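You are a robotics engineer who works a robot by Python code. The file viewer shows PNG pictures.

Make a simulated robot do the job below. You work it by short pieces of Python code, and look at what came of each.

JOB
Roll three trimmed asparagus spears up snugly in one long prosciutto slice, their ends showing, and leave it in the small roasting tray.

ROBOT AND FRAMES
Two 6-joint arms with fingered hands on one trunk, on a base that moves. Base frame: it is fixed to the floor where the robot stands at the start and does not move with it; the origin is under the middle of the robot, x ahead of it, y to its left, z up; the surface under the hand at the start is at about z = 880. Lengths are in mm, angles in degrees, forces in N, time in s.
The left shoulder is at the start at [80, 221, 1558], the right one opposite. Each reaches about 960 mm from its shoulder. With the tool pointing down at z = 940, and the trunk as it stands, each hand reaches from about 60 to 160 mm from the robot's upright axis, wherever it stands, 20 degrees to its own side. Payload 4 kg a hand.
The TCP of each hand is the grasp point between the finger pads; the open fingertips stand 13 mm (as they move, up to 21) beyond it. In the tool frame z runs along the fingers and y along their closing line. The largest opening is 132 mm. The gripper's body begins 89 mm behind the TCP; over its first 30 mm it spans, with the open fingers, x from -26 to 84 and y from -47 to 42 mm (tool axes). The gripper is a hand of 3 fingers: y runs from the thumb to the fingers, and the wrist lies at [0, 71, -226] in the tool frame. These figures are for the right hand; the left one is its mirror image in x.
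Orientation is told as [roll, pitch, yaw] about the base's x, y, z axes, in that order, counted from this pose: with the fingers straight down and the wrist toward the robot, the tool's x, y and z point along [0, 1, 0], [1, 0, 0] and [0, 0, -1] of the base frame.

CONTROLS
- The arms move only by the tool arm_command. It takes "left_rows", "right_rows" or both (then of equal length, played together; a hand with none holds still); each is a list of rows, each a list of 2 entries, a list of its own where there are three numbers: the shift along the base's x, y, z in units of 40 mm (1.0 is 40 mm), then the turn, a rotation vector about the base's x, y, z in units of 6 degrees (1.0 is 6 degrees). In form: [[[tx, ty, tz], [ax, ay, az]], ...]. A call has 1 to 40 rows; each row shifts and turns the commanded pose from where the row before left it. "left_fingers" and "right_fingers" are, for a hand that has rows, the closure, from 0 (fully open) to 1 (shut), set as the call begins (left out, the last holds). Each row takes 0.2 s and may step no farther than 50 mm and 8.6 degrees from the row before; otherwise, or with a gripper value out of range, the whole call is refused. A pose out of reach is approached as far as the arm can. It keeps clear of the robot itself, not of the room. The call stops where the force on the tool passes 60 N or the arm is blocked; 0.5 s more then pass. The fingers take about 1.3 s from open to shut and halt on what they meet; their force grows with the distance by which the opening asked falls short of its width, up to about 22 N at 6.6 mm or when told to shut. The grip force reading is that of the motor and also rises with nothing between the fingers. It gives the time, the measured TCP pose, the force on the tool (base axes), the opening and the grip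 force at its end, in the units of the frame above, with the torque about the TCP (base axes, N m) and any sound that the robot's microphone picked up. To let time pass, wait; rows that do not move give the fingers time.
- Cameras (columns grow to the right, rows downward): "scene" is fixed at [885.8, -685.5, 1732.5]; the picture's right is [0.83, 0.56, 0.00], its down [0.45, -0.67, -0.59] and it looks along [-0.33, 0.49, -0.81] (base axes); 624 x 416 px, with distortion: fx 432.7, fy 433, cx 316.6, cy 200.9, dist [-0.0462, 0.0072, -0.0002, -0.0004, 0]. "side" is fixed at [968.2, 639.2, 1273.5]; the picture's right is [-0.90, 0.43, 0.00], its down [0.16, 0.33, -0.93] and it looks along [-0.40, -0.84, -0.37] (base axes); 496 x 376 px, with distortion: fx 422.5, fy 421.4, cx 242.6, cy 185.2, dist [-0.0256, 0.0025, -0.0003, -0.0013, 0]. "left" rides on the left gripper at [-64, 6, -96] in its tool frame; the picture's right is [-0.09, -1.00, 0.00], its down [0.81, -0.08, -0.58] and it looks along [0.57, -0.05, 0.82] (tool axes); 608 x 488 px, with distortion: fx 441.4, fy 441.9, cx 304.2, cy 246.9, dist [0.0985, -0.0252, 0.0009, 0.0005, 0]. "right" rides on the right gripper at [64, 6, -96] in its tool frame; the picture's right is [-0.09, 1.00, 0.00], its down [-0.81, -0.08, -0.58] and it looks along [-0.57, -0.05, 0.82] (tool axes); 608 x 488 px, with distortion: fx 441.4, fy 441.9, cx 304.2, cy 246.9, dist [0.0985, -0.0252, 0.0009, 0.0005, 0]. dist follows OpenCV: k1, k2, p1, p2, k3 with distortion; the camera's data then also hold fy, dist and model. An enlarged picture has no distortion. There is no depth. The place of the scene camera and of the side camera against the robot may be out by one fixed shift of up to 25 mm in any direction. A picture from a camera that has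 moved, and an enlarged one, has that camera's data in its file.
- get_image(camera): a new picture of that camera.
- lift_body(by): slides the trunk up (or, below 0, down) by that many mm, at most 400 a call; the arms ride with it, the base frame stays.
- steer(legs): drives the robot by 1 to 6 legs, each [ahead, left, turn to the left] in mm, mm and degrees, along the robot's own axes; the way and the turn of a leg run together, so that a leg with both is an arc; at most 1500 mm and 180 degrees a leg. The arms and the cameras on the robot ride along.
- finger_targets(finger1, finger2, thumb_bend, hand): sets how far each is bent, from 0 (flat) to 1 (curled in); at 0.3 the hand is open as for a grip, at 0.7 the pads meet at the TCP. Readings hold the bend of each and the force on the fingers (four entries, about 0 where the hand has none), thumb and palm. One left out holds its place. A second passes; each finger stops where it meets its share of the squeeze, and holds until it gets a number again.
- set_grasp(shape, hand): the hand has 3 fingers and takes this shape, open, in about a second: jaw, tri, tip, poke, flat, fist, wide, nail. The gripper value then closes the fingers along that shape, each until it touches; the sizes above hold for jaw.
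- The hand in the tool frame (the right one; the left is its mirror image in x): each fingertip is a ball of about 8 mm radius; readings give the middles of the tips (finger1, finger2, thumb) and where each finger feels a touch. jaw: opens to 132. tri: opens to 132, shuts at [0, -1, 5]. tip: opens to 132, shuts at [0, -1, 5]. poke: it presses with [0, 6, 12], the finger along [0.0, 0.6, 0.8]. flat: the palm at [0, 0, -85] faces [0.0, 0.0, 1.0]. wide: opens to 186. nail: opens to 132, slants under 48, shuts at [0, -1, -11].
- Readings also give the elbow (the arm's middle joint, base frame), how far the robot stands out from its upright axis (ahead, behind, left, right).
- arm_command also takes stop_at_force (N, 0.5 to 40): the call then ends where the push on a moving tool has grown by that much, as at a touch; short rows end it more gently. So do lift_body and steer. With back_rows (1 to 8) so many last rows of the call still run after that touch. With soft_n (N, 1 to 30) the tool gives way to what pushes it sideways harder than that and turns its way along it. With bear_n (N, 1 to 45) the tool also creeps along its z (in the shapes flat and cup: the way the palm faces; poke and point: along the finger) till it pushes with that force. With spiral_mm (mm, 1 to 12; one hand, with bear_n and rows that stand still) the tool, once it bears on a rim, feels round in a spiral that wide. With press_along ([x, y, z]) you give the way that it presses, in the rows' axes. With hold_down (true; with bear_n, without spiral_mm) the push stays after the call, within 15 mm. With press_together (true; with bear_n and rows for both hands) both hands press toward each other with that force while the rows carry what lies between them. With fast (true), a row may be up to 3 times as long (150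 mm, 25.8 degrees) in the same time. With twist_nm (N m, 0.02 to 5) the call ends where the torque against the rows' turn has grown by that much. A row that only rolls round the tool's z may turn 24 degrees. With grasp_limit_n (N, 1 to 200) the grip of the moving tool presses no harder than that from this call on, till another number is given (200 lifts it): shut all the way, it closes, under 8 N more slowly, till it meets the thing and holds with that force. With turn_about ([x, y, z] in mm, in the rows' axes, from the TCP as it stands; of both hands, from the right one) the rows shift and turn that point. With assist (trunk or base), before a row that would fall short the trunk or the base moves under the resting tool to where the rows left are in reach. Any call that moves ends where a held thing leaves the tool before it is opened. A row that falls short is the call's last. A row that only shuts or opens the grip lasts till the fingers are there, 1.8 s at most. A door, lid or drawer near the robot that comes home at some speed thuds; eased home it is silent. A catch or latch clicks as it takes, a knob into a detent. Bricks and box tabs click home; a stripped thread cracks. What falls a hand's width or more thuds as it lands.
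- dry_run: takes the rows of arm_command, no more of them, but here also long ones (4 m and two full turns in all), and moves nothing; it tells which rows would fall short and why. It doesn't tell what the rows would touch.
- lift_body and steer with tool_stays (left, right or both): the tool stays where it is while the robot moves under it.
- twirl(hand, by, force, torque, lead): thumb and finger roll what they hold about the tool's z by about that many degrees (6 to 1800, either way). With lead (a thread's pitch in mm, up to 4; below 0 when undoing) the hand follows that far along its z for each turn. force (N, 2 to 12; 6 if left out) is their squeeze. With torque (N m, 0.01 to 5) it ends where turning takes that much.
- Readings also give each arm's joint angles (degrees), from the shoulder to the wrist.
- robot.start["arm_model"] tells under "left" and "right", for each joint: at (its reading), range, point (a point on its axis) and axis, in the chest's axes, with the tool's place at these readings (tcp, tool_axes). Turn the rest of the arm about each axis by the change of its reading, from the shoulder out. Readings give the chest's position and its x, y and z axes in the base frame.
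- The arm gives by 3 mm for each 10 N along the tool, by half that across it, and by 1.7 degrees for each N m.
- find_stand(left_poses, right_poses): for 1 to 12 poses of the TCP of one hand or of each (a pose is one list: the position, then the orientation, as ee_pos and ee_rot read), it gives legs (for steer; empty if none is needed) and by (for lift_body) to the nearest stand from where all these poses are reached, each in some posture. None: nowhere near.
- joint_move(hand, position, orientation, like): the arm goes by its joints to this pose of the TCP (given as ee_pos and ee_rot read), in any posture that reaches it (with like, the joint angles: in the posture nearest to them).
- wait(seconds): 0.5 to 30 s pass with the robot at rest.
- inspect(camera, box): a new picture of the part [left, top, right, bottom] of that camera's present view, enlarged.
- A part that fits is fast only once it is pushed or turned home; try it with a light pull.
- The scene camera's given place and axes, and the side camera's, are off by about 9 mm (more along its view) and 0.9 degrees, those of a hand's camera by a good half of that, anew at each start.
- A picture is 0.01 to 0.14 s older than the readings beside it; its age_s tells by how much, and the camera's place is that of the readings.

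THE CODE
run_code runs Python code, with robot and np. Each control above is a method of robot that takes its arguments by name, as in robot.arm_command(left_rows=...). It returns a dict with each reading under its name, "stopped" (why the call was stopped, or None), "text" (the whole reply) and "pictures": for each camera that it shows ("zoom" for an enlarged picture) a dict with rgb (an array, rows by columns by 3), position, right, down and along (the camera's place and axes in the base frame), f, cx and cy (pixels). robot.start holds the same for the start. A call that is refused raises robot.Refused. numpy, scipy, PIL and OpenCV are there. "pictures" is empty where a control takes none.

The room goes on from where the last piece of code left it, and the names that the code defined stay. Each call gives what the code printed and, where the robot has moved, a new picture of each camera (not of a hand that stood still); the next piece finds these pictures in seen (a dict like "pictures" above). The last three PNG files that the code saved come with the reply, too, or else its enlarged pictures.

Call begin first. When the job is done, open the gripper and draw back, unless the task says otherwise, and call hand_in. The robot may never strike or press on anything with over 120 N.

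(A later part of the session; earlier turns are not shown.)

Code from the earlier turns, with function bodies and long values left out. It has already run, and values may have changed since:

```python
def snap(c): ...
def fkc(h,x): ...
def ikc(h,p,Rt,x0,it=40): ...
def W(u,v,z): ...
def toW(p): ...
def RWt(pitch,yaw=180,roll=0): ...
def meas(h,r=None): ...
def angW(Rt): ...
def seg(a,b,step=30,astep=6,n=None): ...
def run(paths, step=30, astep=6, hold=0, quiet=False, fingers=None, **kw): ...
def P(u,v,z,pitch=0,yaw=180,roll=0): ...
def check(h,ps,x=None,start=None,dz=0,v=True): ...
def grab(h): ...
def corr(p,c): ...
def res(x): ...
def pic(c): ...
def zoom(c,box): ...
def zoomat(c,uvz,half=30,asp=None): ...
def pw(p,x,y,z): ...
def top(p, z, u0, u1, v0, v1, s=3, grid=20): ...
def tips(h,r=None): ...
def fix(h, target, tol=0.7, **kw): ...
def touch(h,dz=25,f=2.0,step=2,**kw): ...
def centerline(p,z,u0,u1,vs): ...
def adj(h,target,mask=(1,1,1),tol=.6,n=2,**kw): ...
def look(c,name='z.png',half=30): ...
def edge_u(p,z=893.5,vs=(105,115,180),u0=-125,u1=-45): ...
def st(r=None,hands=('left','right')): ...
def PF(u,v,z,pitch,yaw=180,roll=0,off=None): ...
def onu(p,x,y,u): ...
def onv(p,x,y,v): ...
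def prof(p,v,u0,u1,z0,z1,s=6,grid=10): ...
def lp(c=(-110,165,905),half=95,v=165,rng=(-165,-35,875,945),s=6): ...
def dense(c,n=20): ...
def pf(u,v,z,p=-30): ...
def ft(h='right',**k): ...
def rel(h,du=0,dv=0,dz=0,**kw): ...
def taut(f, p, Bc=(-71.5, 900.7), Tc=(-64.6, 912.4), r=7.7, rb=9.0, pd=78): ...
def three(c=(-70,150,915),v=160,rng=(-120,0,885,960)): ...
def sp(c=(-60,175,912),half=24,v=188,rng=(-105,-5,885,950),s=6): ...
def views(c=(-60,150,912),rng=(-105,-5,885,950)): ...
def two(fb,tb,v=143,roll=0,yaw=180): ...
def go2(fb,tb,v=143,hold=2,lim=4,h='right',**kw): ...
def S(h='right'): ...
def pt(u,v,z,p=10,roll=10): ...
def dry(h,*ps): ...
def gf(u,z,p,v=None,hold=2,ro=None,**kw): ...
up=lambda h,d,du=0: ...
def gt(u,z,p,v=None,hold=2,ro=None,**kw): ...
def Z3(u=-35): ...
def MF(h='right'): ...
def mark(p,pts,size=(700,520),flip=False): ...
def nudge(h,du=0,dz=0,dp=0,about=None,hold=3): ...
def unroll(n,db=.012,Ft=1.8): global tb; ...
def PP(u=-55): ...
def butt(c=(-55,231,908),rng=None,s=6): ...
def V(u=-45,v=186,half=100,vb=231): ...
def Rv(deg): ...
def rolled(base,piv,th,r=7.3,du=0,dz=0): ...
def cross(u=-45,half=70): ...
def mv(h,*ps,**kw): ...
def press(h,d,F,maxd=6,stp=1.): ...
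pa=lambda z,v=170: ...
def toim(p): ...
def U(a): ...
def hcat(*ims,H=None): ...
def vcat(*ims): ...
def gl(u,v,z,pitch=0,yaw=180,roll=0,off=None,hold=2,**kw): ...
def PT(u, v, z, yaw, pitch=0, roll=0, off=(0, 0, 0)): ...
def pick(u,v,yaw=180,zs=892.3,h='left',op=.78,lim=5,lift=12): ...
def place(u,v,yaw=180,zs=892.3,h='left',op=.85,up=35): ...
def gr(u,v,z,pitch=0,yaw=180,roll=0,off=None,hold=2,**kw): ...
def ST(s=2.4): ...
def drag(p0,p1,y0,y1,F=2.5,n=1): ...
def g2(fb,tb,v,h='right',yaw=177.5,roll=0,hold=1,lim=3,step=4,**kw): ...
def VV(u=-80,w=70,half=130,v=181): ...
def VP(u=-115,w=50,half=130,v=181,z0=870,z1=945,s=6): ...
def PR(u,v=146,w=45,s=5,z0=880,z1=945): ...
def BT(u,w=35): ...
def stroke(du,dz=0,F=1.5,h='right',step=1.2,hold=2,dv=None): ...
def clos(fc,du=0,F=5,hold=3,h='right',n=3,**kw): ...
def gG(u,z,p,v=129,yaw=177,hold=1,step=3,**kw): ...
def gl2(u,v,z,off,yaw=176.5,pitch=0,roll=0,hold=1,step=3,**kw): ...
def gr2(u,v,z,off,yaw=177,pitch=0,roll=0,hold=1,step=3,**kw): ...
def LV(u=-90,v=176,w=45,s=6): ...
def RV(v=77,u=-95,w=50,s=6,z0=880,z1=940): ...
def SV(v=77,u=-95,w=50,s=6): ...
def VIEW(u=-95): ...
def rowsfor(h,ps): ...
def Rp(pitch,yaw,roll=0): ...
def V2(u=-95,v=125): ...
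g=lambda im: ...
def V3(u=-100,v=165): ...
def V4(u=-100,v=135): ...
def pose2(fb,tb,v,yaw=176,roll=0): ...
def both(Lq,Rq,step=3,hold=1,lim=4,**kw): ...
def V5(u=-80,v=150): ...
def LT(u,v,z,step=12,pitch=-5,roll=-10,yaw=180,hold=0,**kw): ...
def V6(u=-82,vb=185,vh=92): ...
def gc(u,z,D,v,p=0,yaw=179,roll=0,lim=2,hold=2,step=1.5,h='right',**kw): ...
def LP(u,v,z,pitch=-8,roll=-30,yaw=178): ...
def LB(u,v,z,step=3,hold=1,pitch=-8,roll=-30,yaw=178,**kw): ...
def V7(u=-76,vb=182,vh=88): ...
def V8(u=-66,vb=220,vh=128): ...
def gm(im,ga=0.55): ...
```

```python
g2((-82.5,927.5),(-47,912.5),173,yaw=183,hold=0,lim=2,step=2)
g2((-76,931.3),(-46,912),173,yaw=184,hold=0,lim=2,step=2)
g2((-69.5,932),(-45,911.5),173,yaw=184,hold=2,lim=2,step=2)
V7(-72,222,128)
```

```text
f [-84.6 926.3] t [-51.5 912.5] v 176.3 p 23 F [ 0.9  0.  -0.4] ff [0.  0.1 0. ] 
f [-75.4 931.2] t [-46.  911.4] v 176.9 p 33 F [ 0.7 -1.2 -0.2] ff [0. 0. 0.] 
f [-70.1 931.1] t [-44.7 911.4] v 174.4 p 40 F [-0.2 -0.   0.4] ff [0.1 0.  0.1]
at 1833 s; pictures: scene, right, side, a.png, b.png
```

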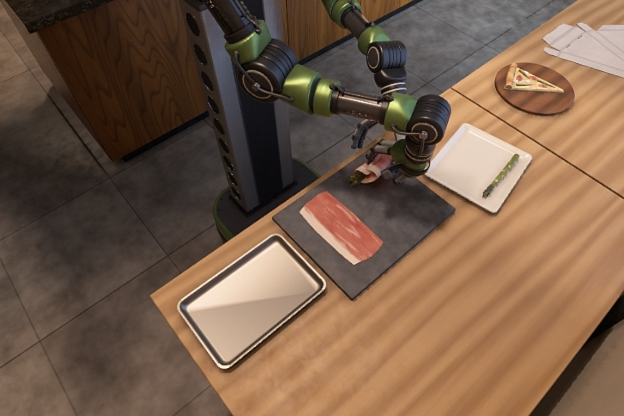

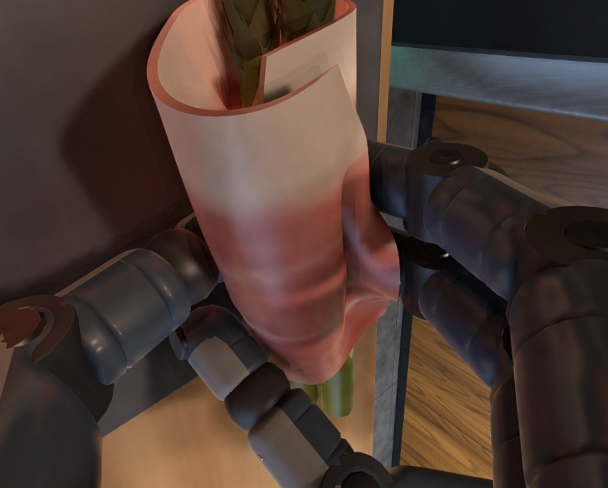

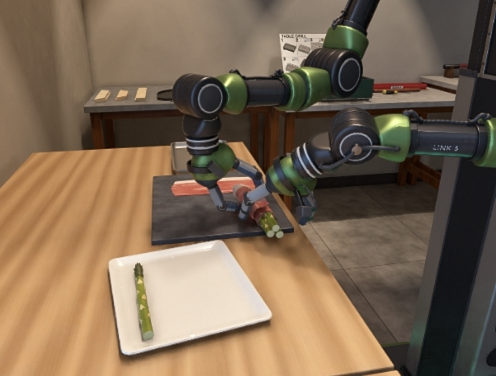

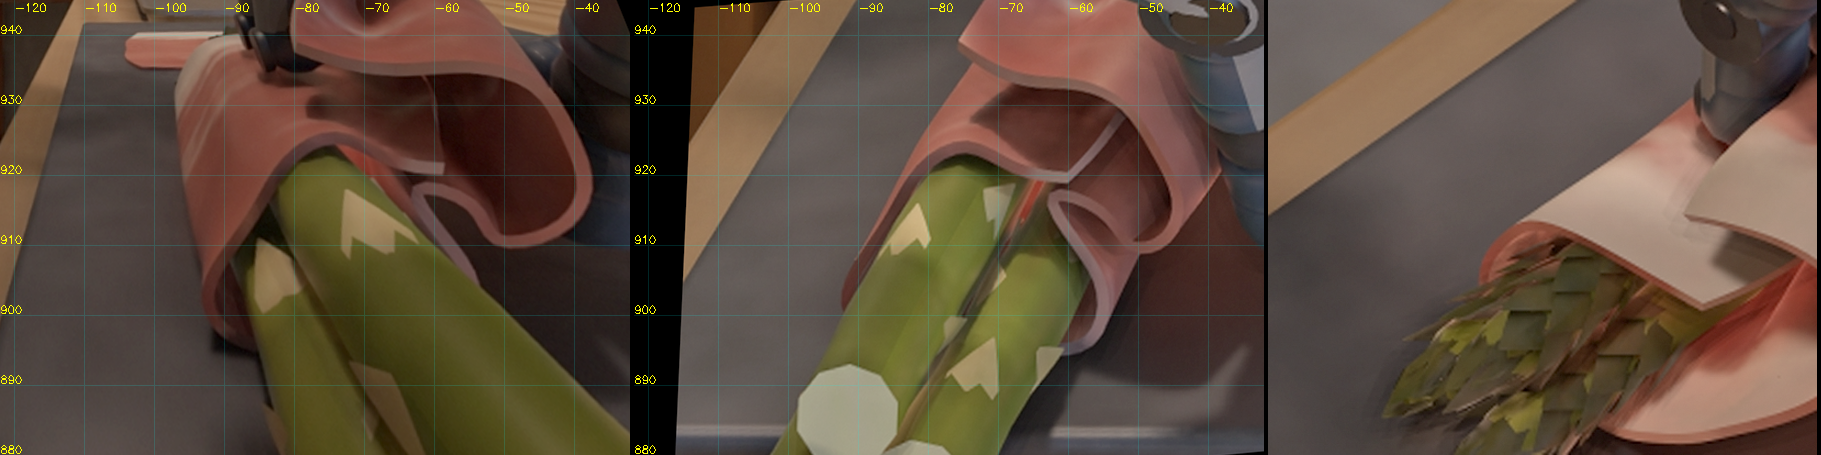

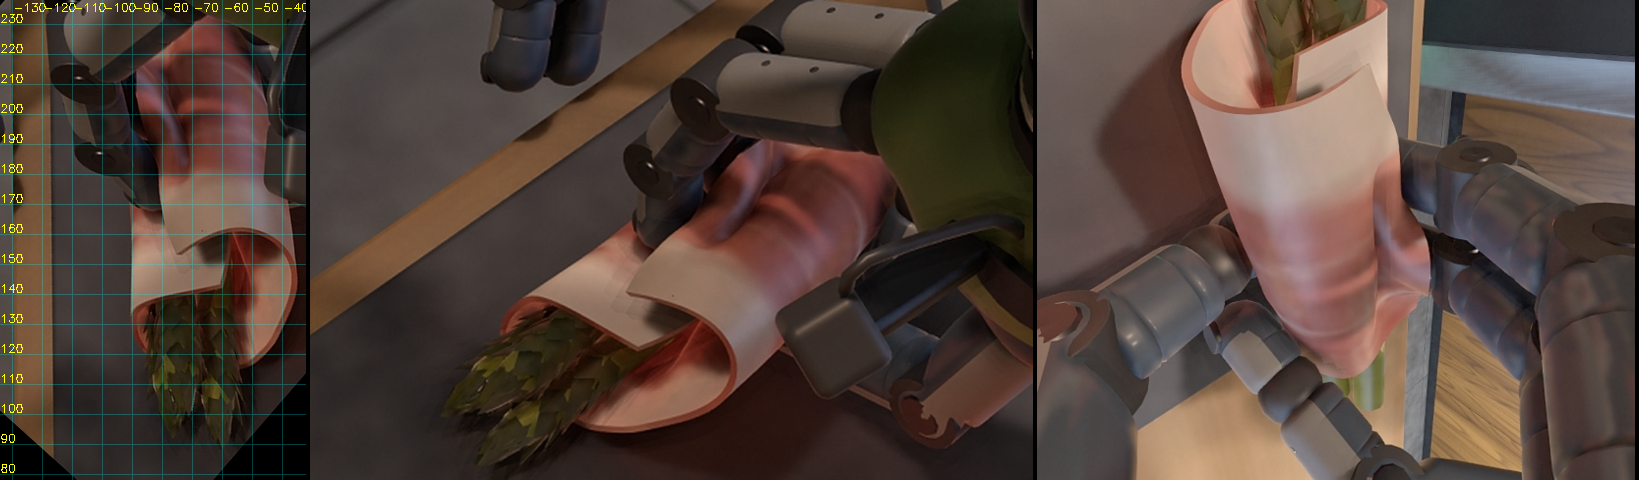

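```python
a_=zoomat('side',(-58,205,920),13); b_=zoomat('left',(-55,210,922),85); c_=zoomat('right',(-55,140,915),110)
hcat(gm(a_['rgb'],.5),gm(b_['rgb'],.5),gm(c_['rgb'],.6),H=470).save('a.png')
```

```text
at 1833 s; pictures: a.png
```

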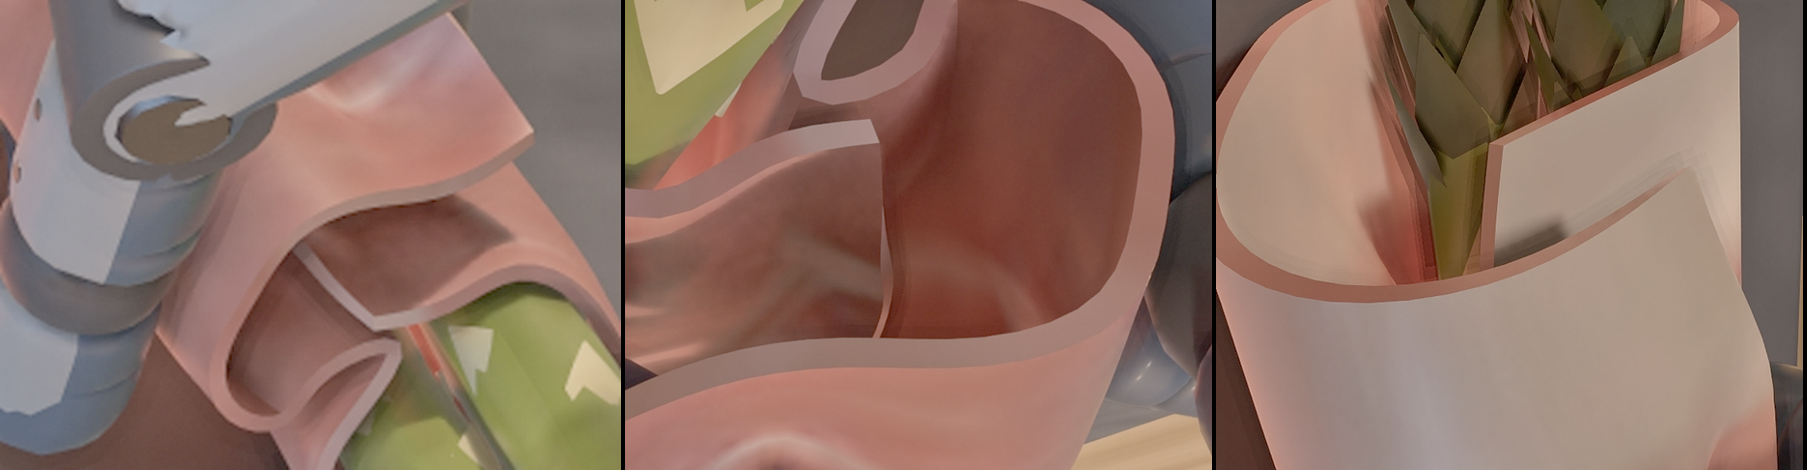

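```python
LB(-20,212,915,step=5,hold=0)
g2((-69.5,931.7),(-41,910),173,yaw=184,hold=1,lim=2,step=1.5)
g2((-69,931.7),(-36.5,909),173,yaw=184,hold=3,lim=2,step=1.5)
def V9(u=-66,vb=222):
    a_=prof(snap('left'),vb,u-40,u+45,880,945,s=7); b_=prof(zoomat('side',(u,vb,912),22),vb,u-40,u+45,880,945,s=7)
    hcat(a_,b_,gm(snap('right')['rgb'],.65),H=455).save('a.png')
    p1_=zoomat('scene',(u-5,165,905),36)
    hcat(top(p1_,905,u-52,u+50,78,238,s=3,grid=10),p1_['rgb'],gm(zoomat('left',(u+5,205,920),100)['rgb'],.5),H=480).save('b.png')
V9()
```

```text
LB [-21.4 209.3 915.4] F [ 0.8 -0.3 -0.3] FR [ 1.1 -0.   0.5] 
f [-70.2 930.1] t [-43.6 909.6] v 175.4 p 37 F [-0.1  0.2  0.4] ff [0.1 0.  0. ] 
f [-68.9 929.8] t [-35.1 906.9] v 175.7 p 35 F [ 0.1 -0.2  0.3] ff [0. 0. 0.]
at 1835 s; pictures: scene, right, left, side, a.png, b.png
```

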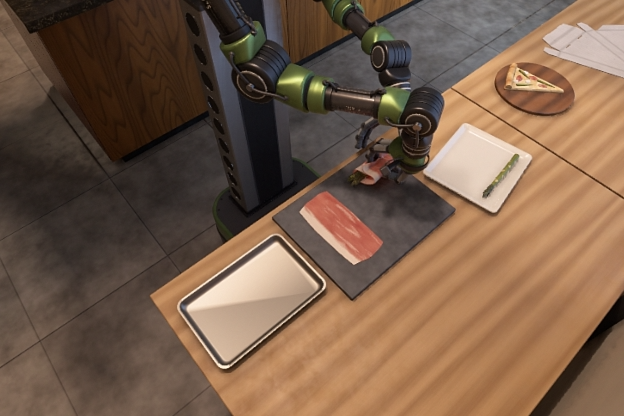

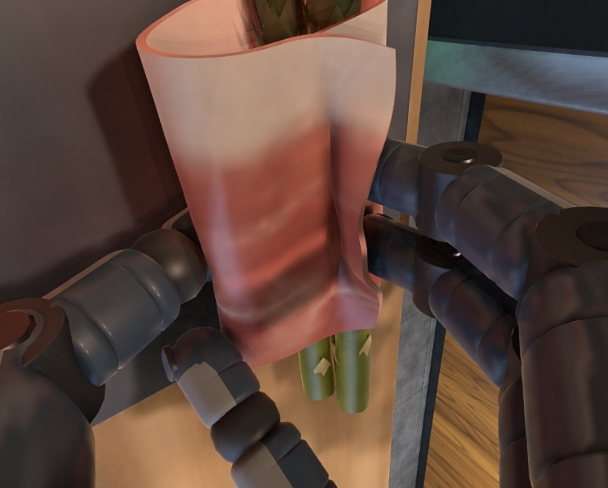

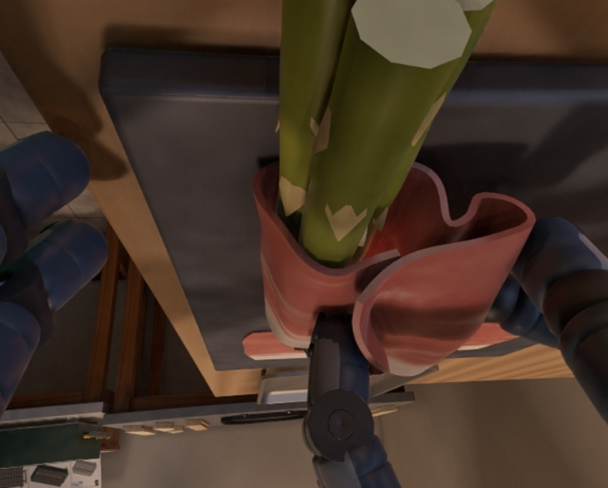

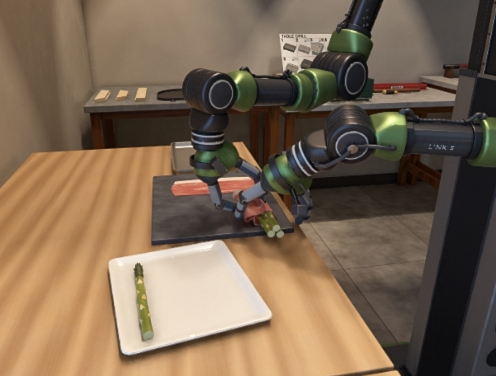

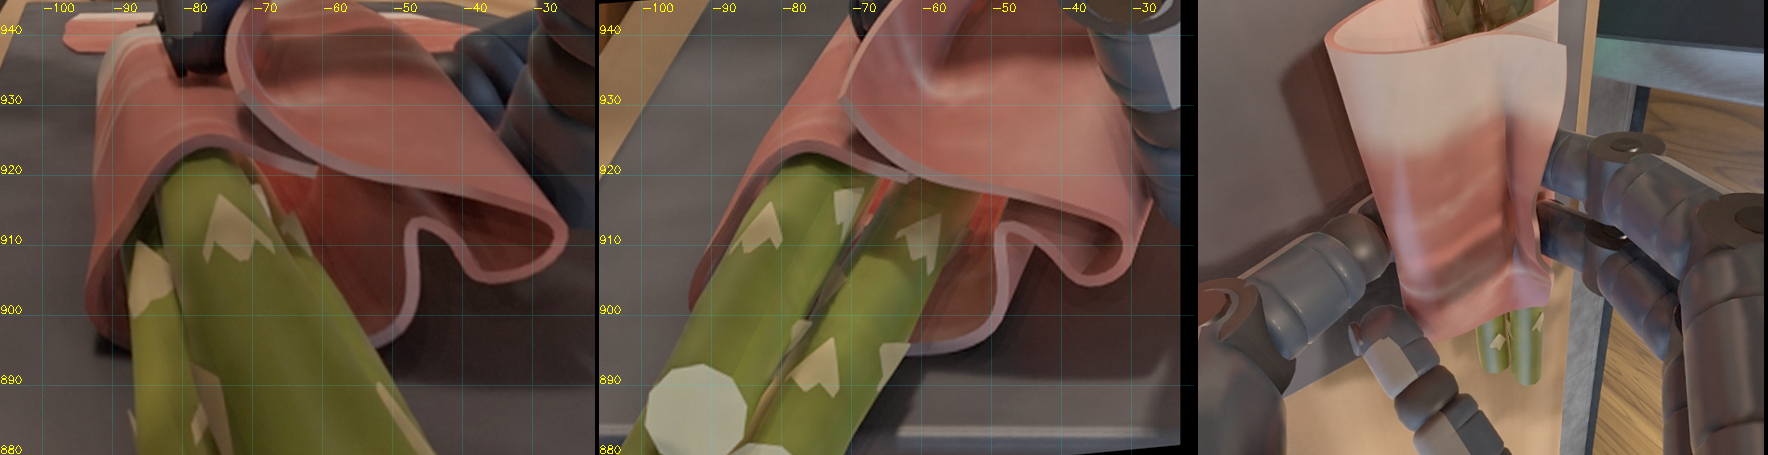

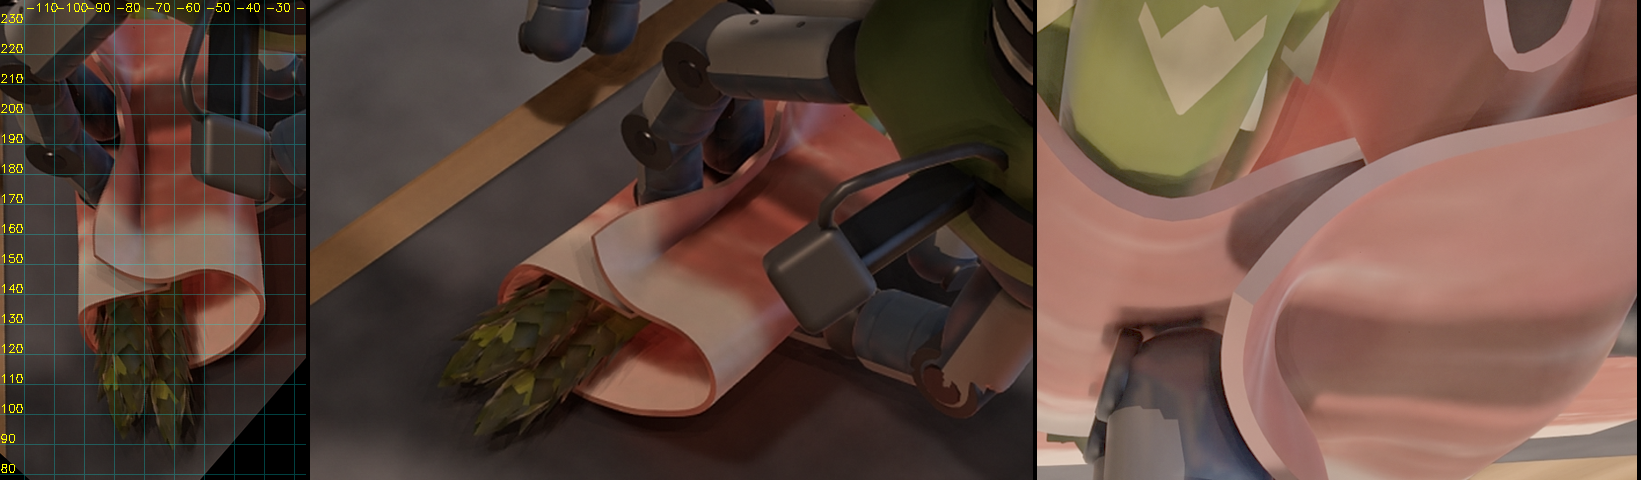

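```python
p_=zoomat('side',(-20,175,930),45)
hcat(prof(p_,175,-100,70,880,1010,s=4),prof(zoomat('scene',(-20,175,930),45),175,-100,70,880,1010,s=4),H=520).save('a.png')
print(tips('right'))
```

```text
[[-68.2 161.6 929.6]
 [-69.6 185.4 930.1]
 [-35.1 175.7 906.9]]
at 1835 s; pictures: a.png
```

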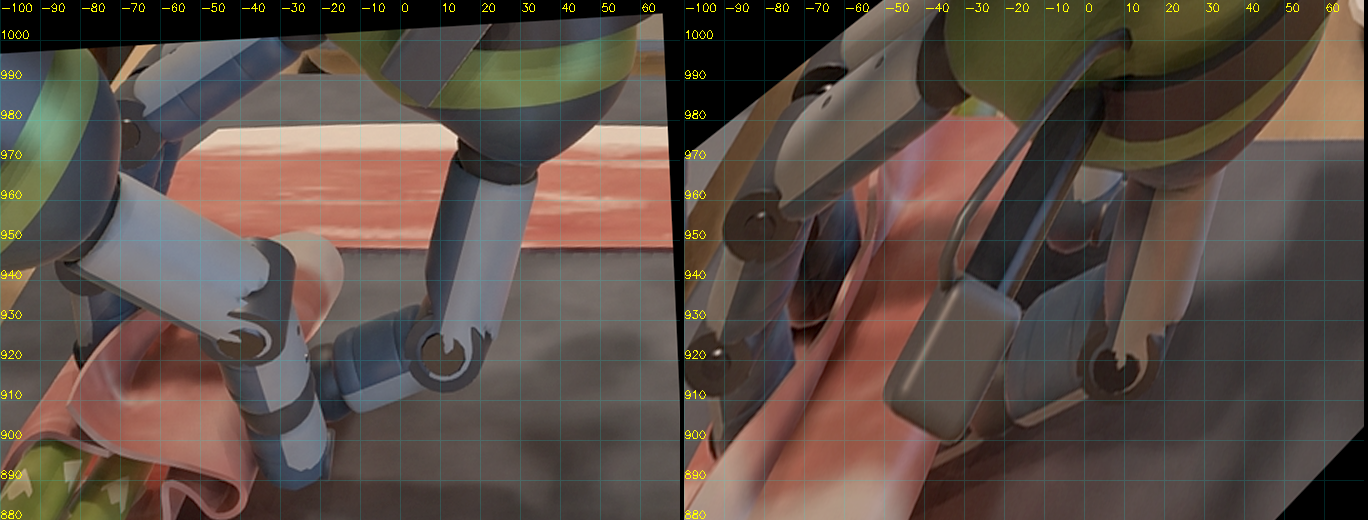

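```python
g2((-64.5,930.5),(-35.5,910),171,yaw=184,hold=1,lim=2,step=1.5)
g2((-60.5,928),(-35,910),171,yaw=184,hold=3,lim=2,step=1.5)
V9()
```

```text
f [-65.5 929.2] t [-35.8 909.2] v 173.7 p 35 F [0.1 0.5 0.9] ff [0.  0.  0.1] 
f [-62.4 929.7] t [-32.7 909.7] v 172.6 p 35 F [-0.   0.2  0.1] ff [0.  0.1 0. ]
at 1837 s; pictures: scene, right, side, a.png, b.png
```

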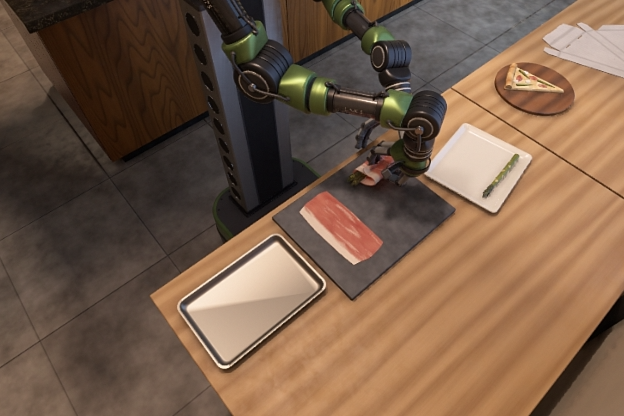

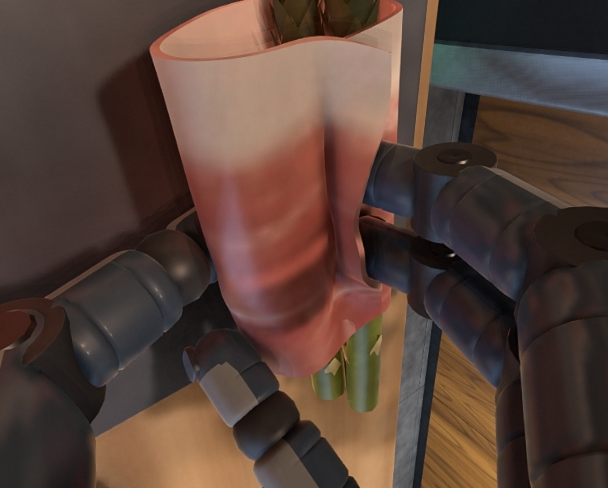

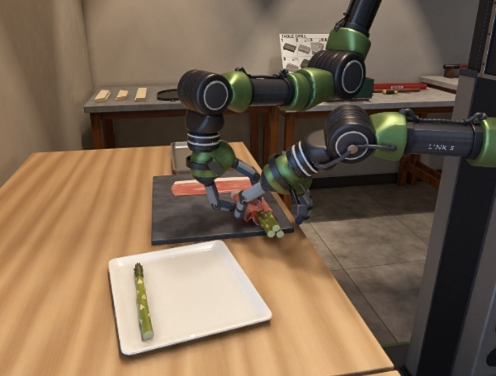

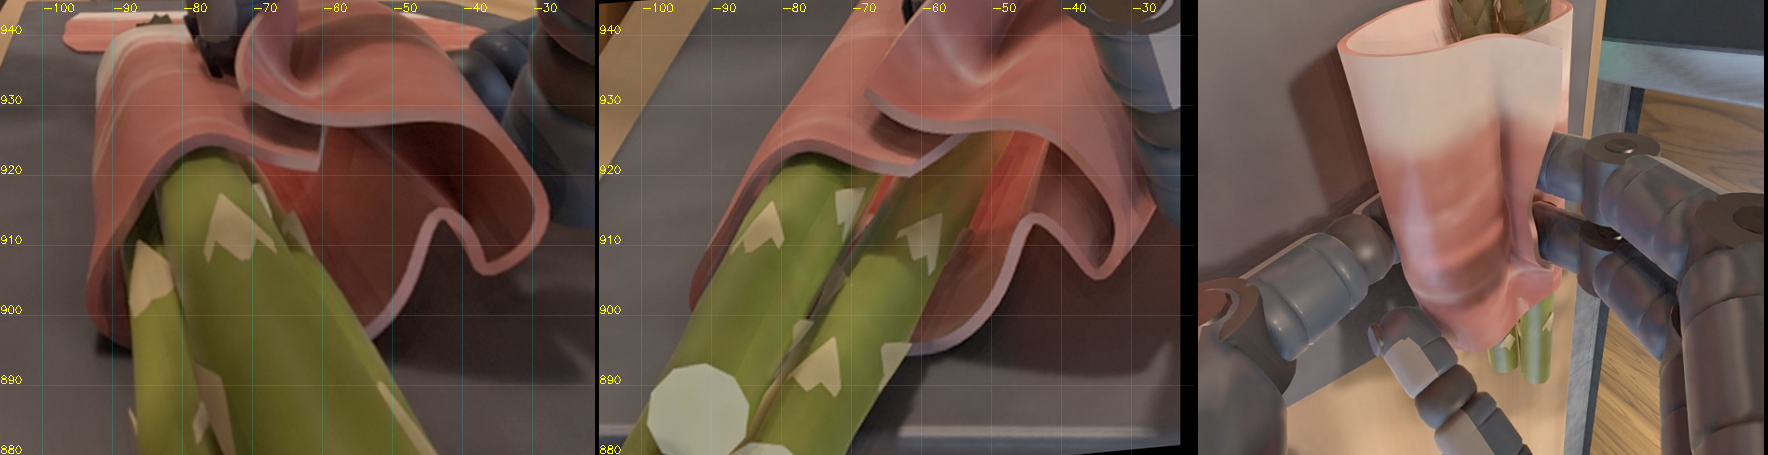

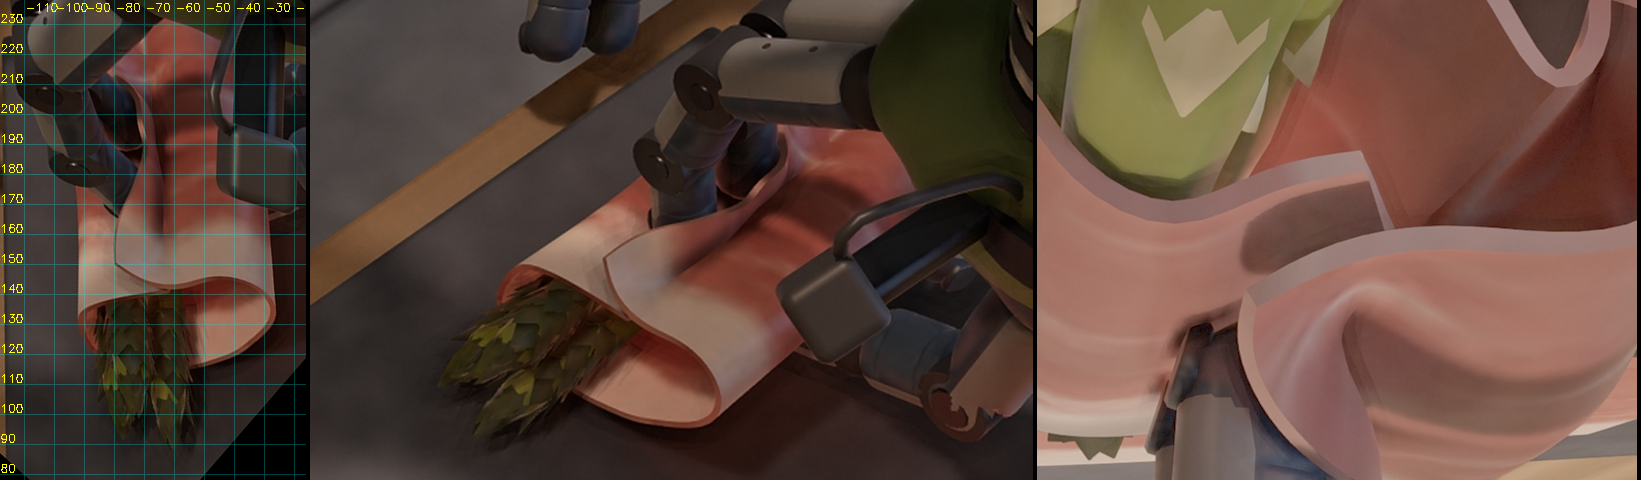

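```python
g2((-59.5,925.5),(-35.5,908.5),171,yaw=184,hold=2,lim=2,step=1.5)
g2((-58,923.5),(-35.5,908),171,yaw=184,hold=3,lim=2,step=1.5)
V9()
```

```text
f [-61.6 926.1] t [-32. 906.] v 172.7 p 35 F [ 0.7 -0.4  0.3] ff [0.1 0.  0.1] 
f [-61.1 925.6] t [-31.5 905.5] v 172.4 p 35 F [-0.1 -0.4  0.5] ff [0. 0. 0.]
at 1839 s; pictures: scene, side, a.png, b.png
```

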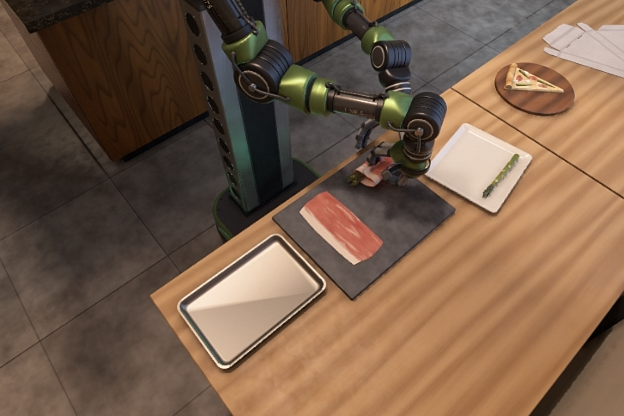

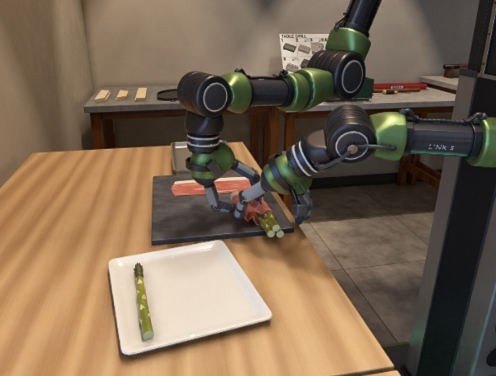

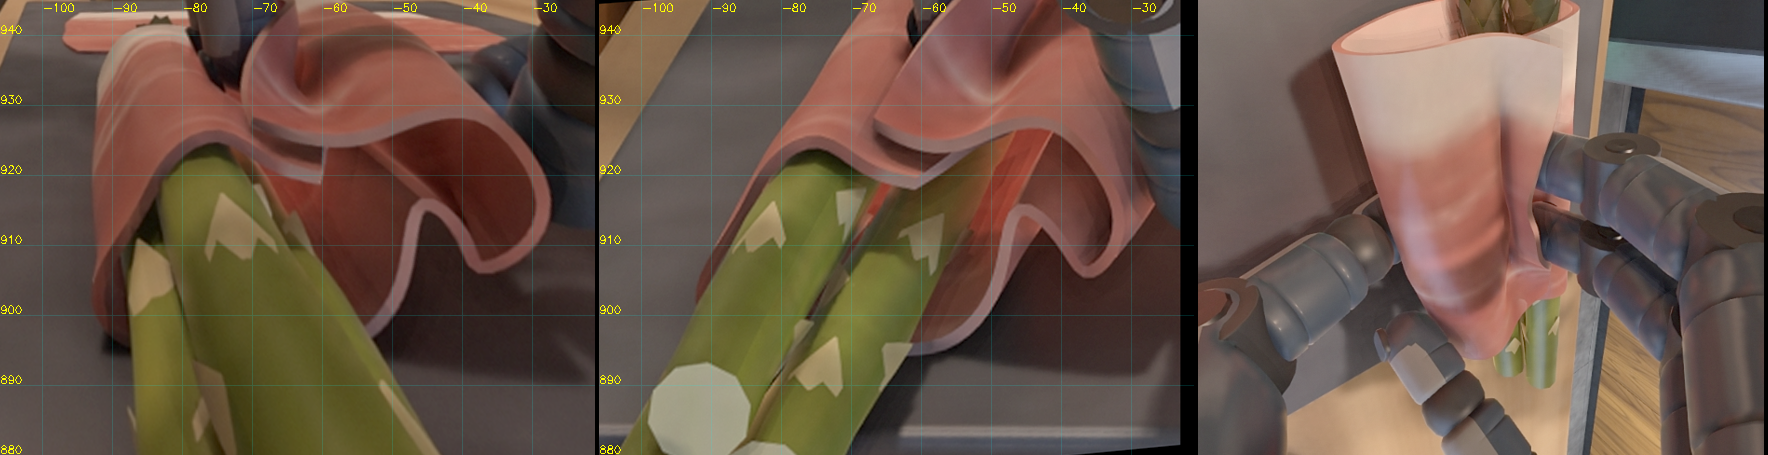

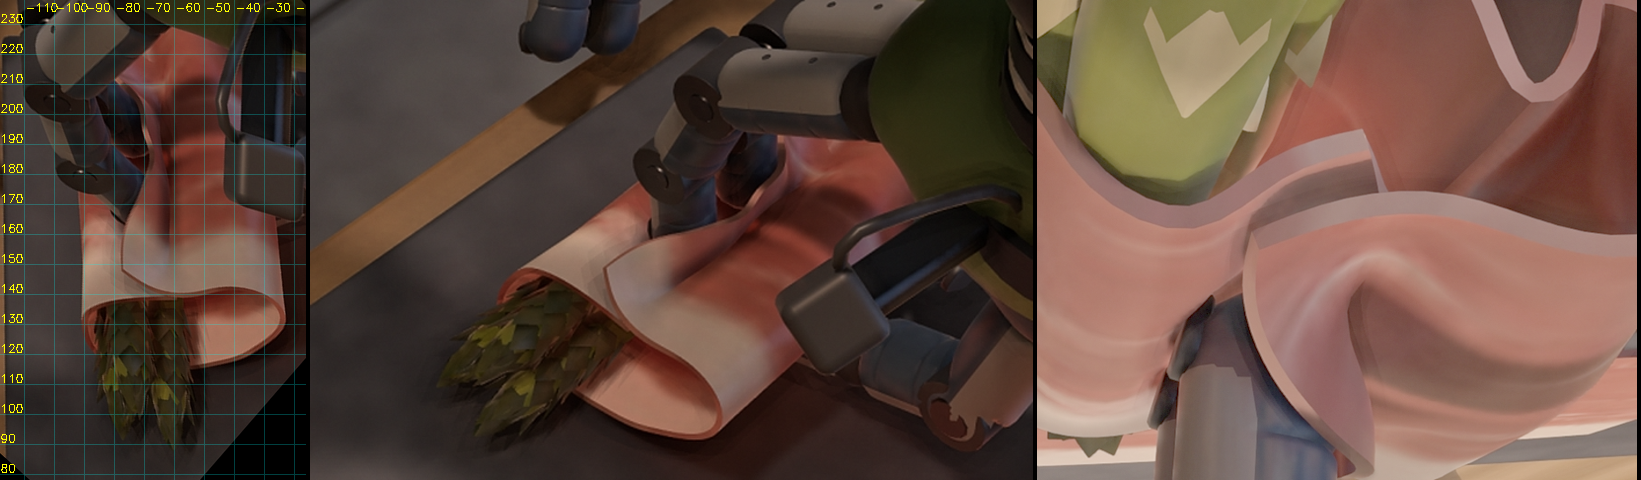

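```python
g2((-60.5,925.5),(-37,908.5),171,yaw=184,hold=2,lim=8,step=1.5)
g2((-60.5,925.5),(-41.5,909.5),171,yaw=184,hold=3,lim=8,step=1.5)
V9()
```

```text
f [-55.8 924. ] t [-39.6 911.3] v 173.5 p 36 F [0.1 0.2 0.3] ff [0.  0.1 0.1] 
f [-58.3 921.8] t [-43.  909.1] v 173.0 p 40 F [-0.1  0.4 -0.1] ff [0.1 0.  0.1]
at 1842 s; pictures: scene, right, side, a.png, b.png
```

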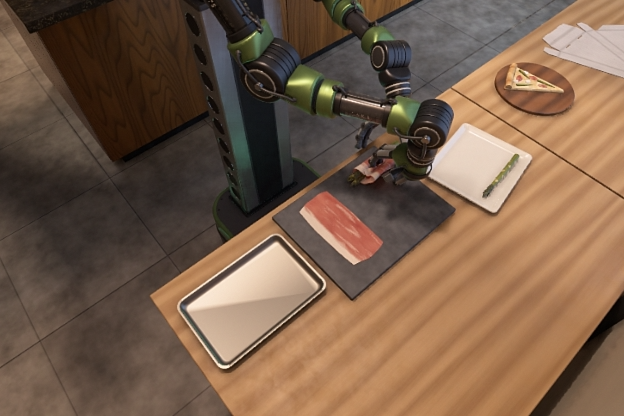

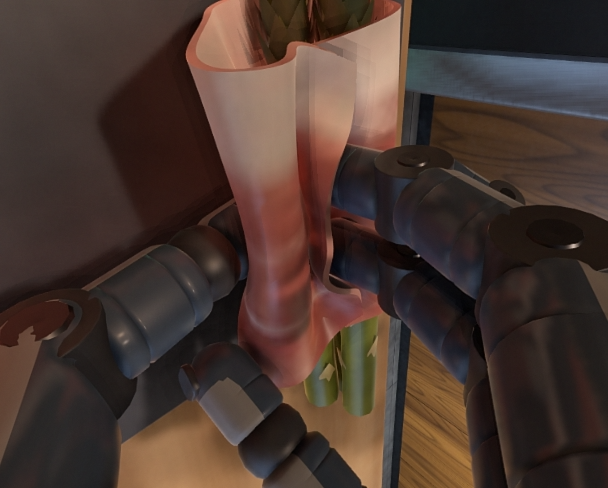

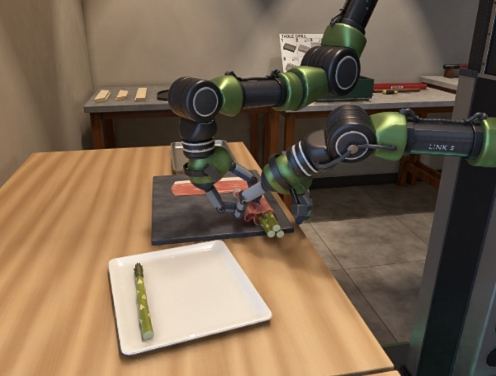

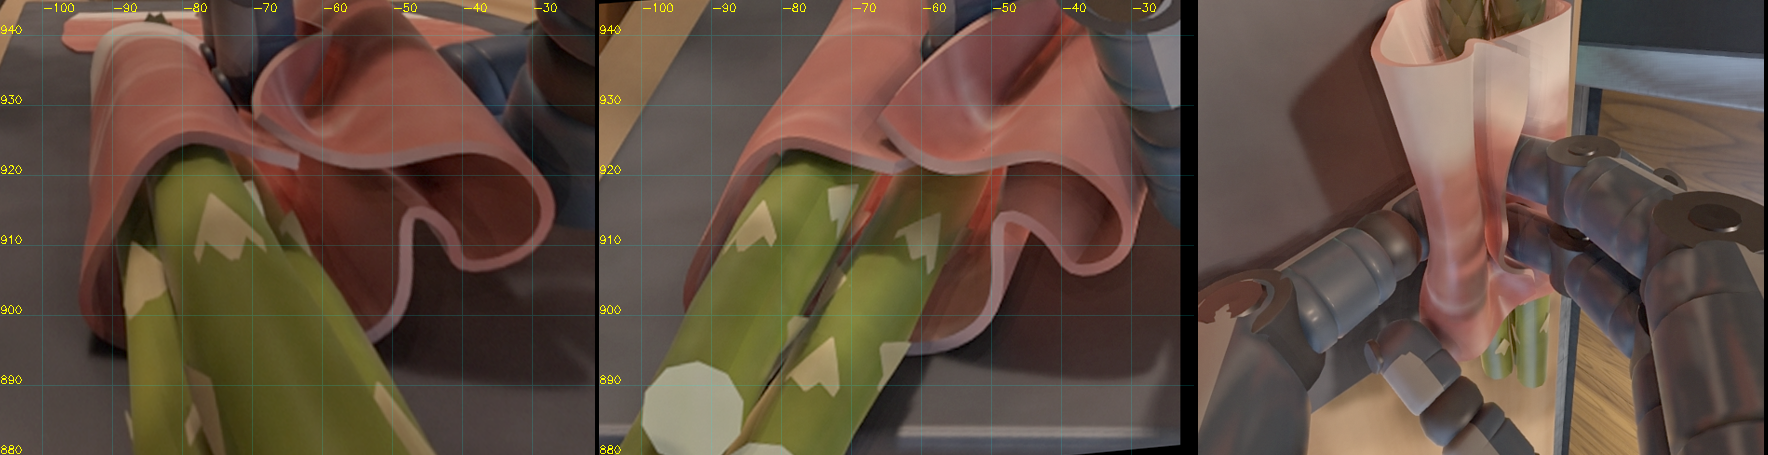

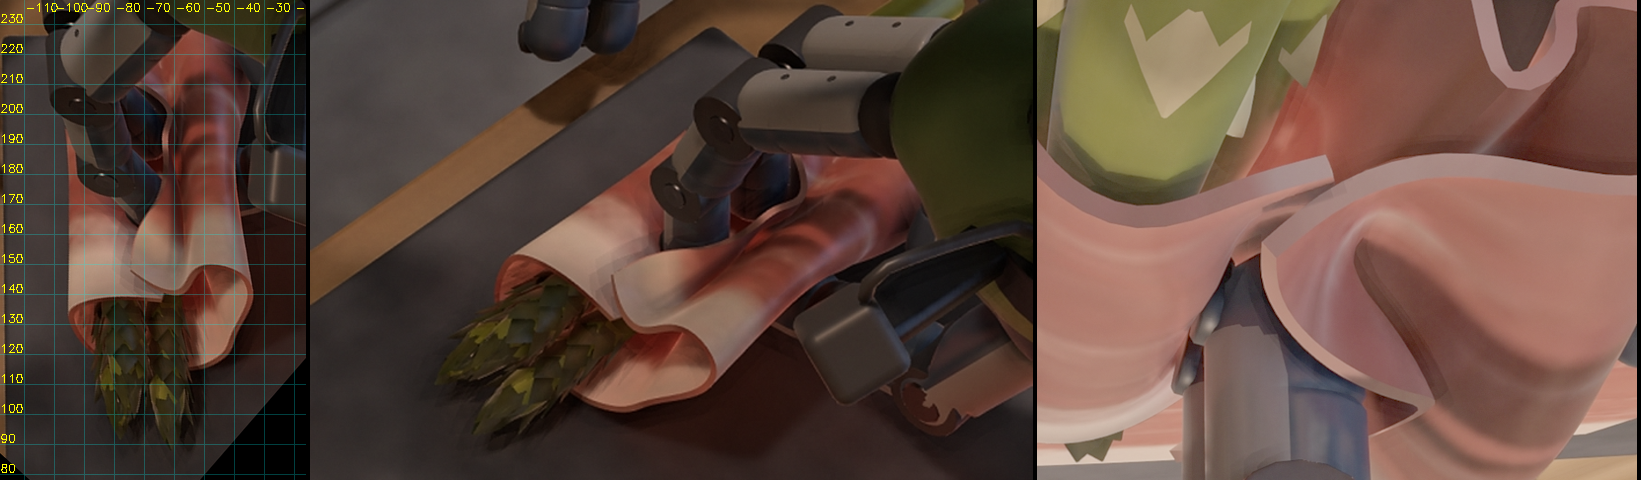

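```python
def gp(u,z,p,v=171,yaw=184,step=1.5,hold=2,**kw):
    r=mv('right',PT(u,v,z,yaw,p,0,off=(0,-.5,4.6)),hold=hold,quiet=True,step=step,**kw)
    t=tips('right');F=MF('right');f=t[:2].mean(0)
    print('f',f[[0,2]].round(1),'t',t[2][[0,2]].round(1),'v',t[2][1].round(1),'D %.1f'%np.linalg.norm(f-t[2]),'F',F,'g',r['right_finger_force'],(r['stopped'] or '')[:40]);return r
gp(-54.5,919,46)
gp(-57.5,920.8,51,hold=3)
V9()
```

```text
f [-60.4 924.7] t [-45.9 911.2] v 172.1 D 19.9 F [ 0.1 -0.1  0.1] g 0.6 
f [-64.5 926.7] t [-51.1 911.9] v 171.7 D 19.9 F [ 0.   0.1 -0.1] g 0.2
at 1844 s; pictures: scene, right, side, a.png, b.png
```

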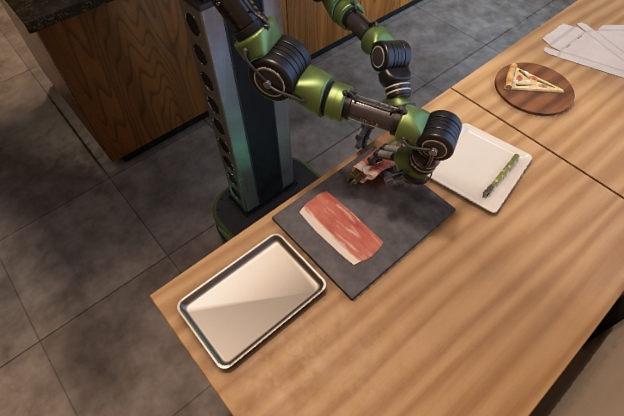

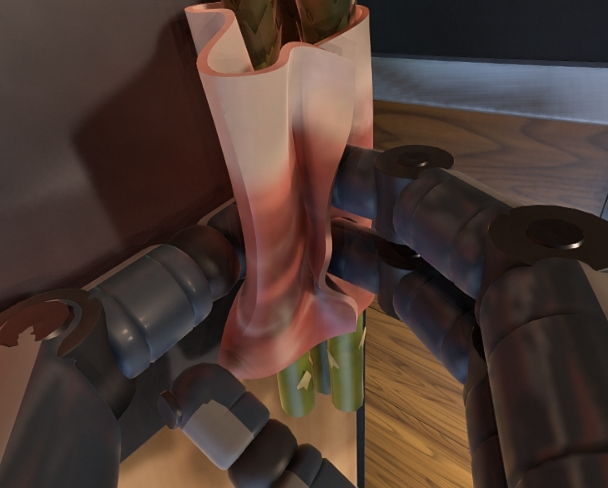

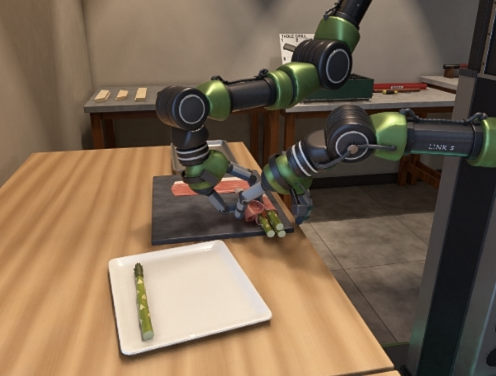

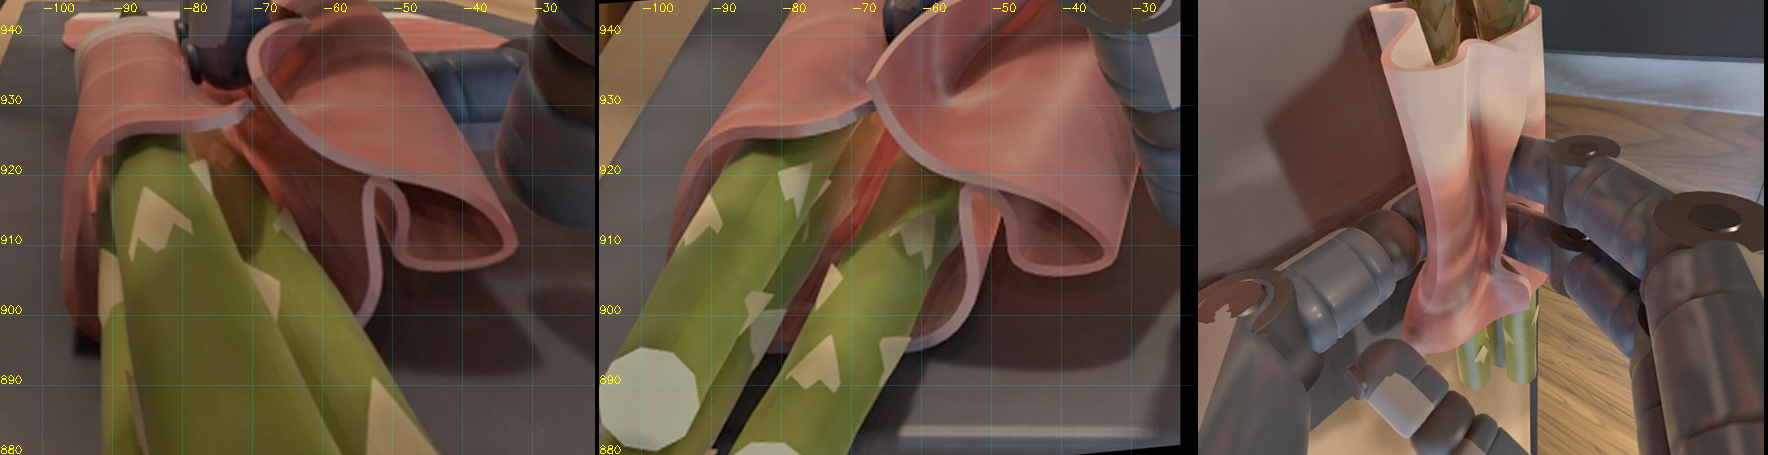

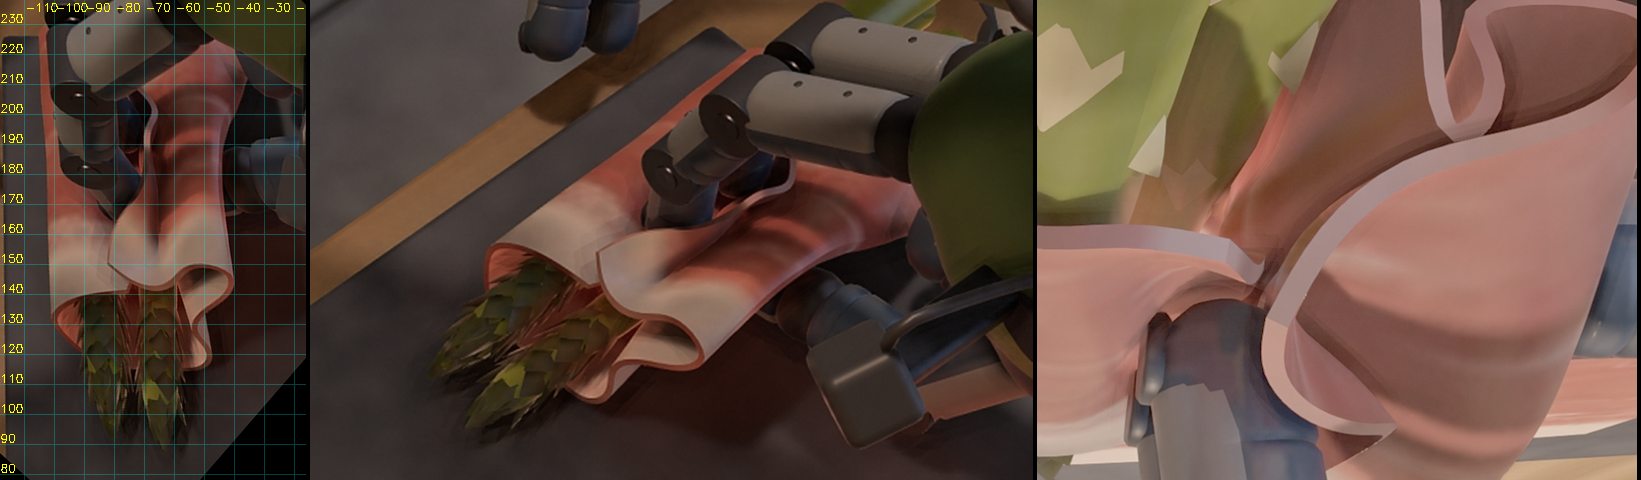

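```python
ps=[LP(-18,245,945),LP(-60,250,955),LP(-108,245,950),LP(-110,212,935),LP(-108,208,917)]
print(robot.dry_run(left_rows=rowsfor('left',ps))['text'][:300])
LB(-18,225,925,step=6,hold=0)
LB(-18,248,950,step=10,hold=0)
LB(-110,248,952,step=12,hold=0)
LB(-112,212,935,step=8,hold=0)
LB(-109,209,917,step=5,hold=0)
LB(-104,209,916.5,step=2,hold=2)
V9(-76)
```

```text
every row is in reach
left fingertips at the last pose, as now bent (base frame): [[450.0, 41.0, 896.0], [445.0, 21.0, 908.0], [564.0, 5.0, 918.0]]
LB [-18.7 224.2 925.7] F [-0.7  0.2  0.3] FR [-0.4  0.1  0.4] 
LB [-18.3 246.8 951.1] F [ 0.2 -0.1  0.1] FR [ 0.2  0.3 -0.4] 
LB [-109.8  247.3  953.5] F [0.5 0.6 0.4] FR [ 0.2 -0.1 -0.4] 
LB [-112.1  210.3  935.9] F [-0.5 -0.7 -0.5] FR [-0.3 -0.1  0.2] 
LB [-108.   208.6  916.4] F [ 0.5 -0.7  0.6] FR [0.3 0.1 0.7] 
LB [-104.1  208.   916.6] F [ 0.4 -0.   0.1] FR [-0.1  0.6  0.1]
at 1852 s; pictures: scene, left, side, a.png, b.png
```

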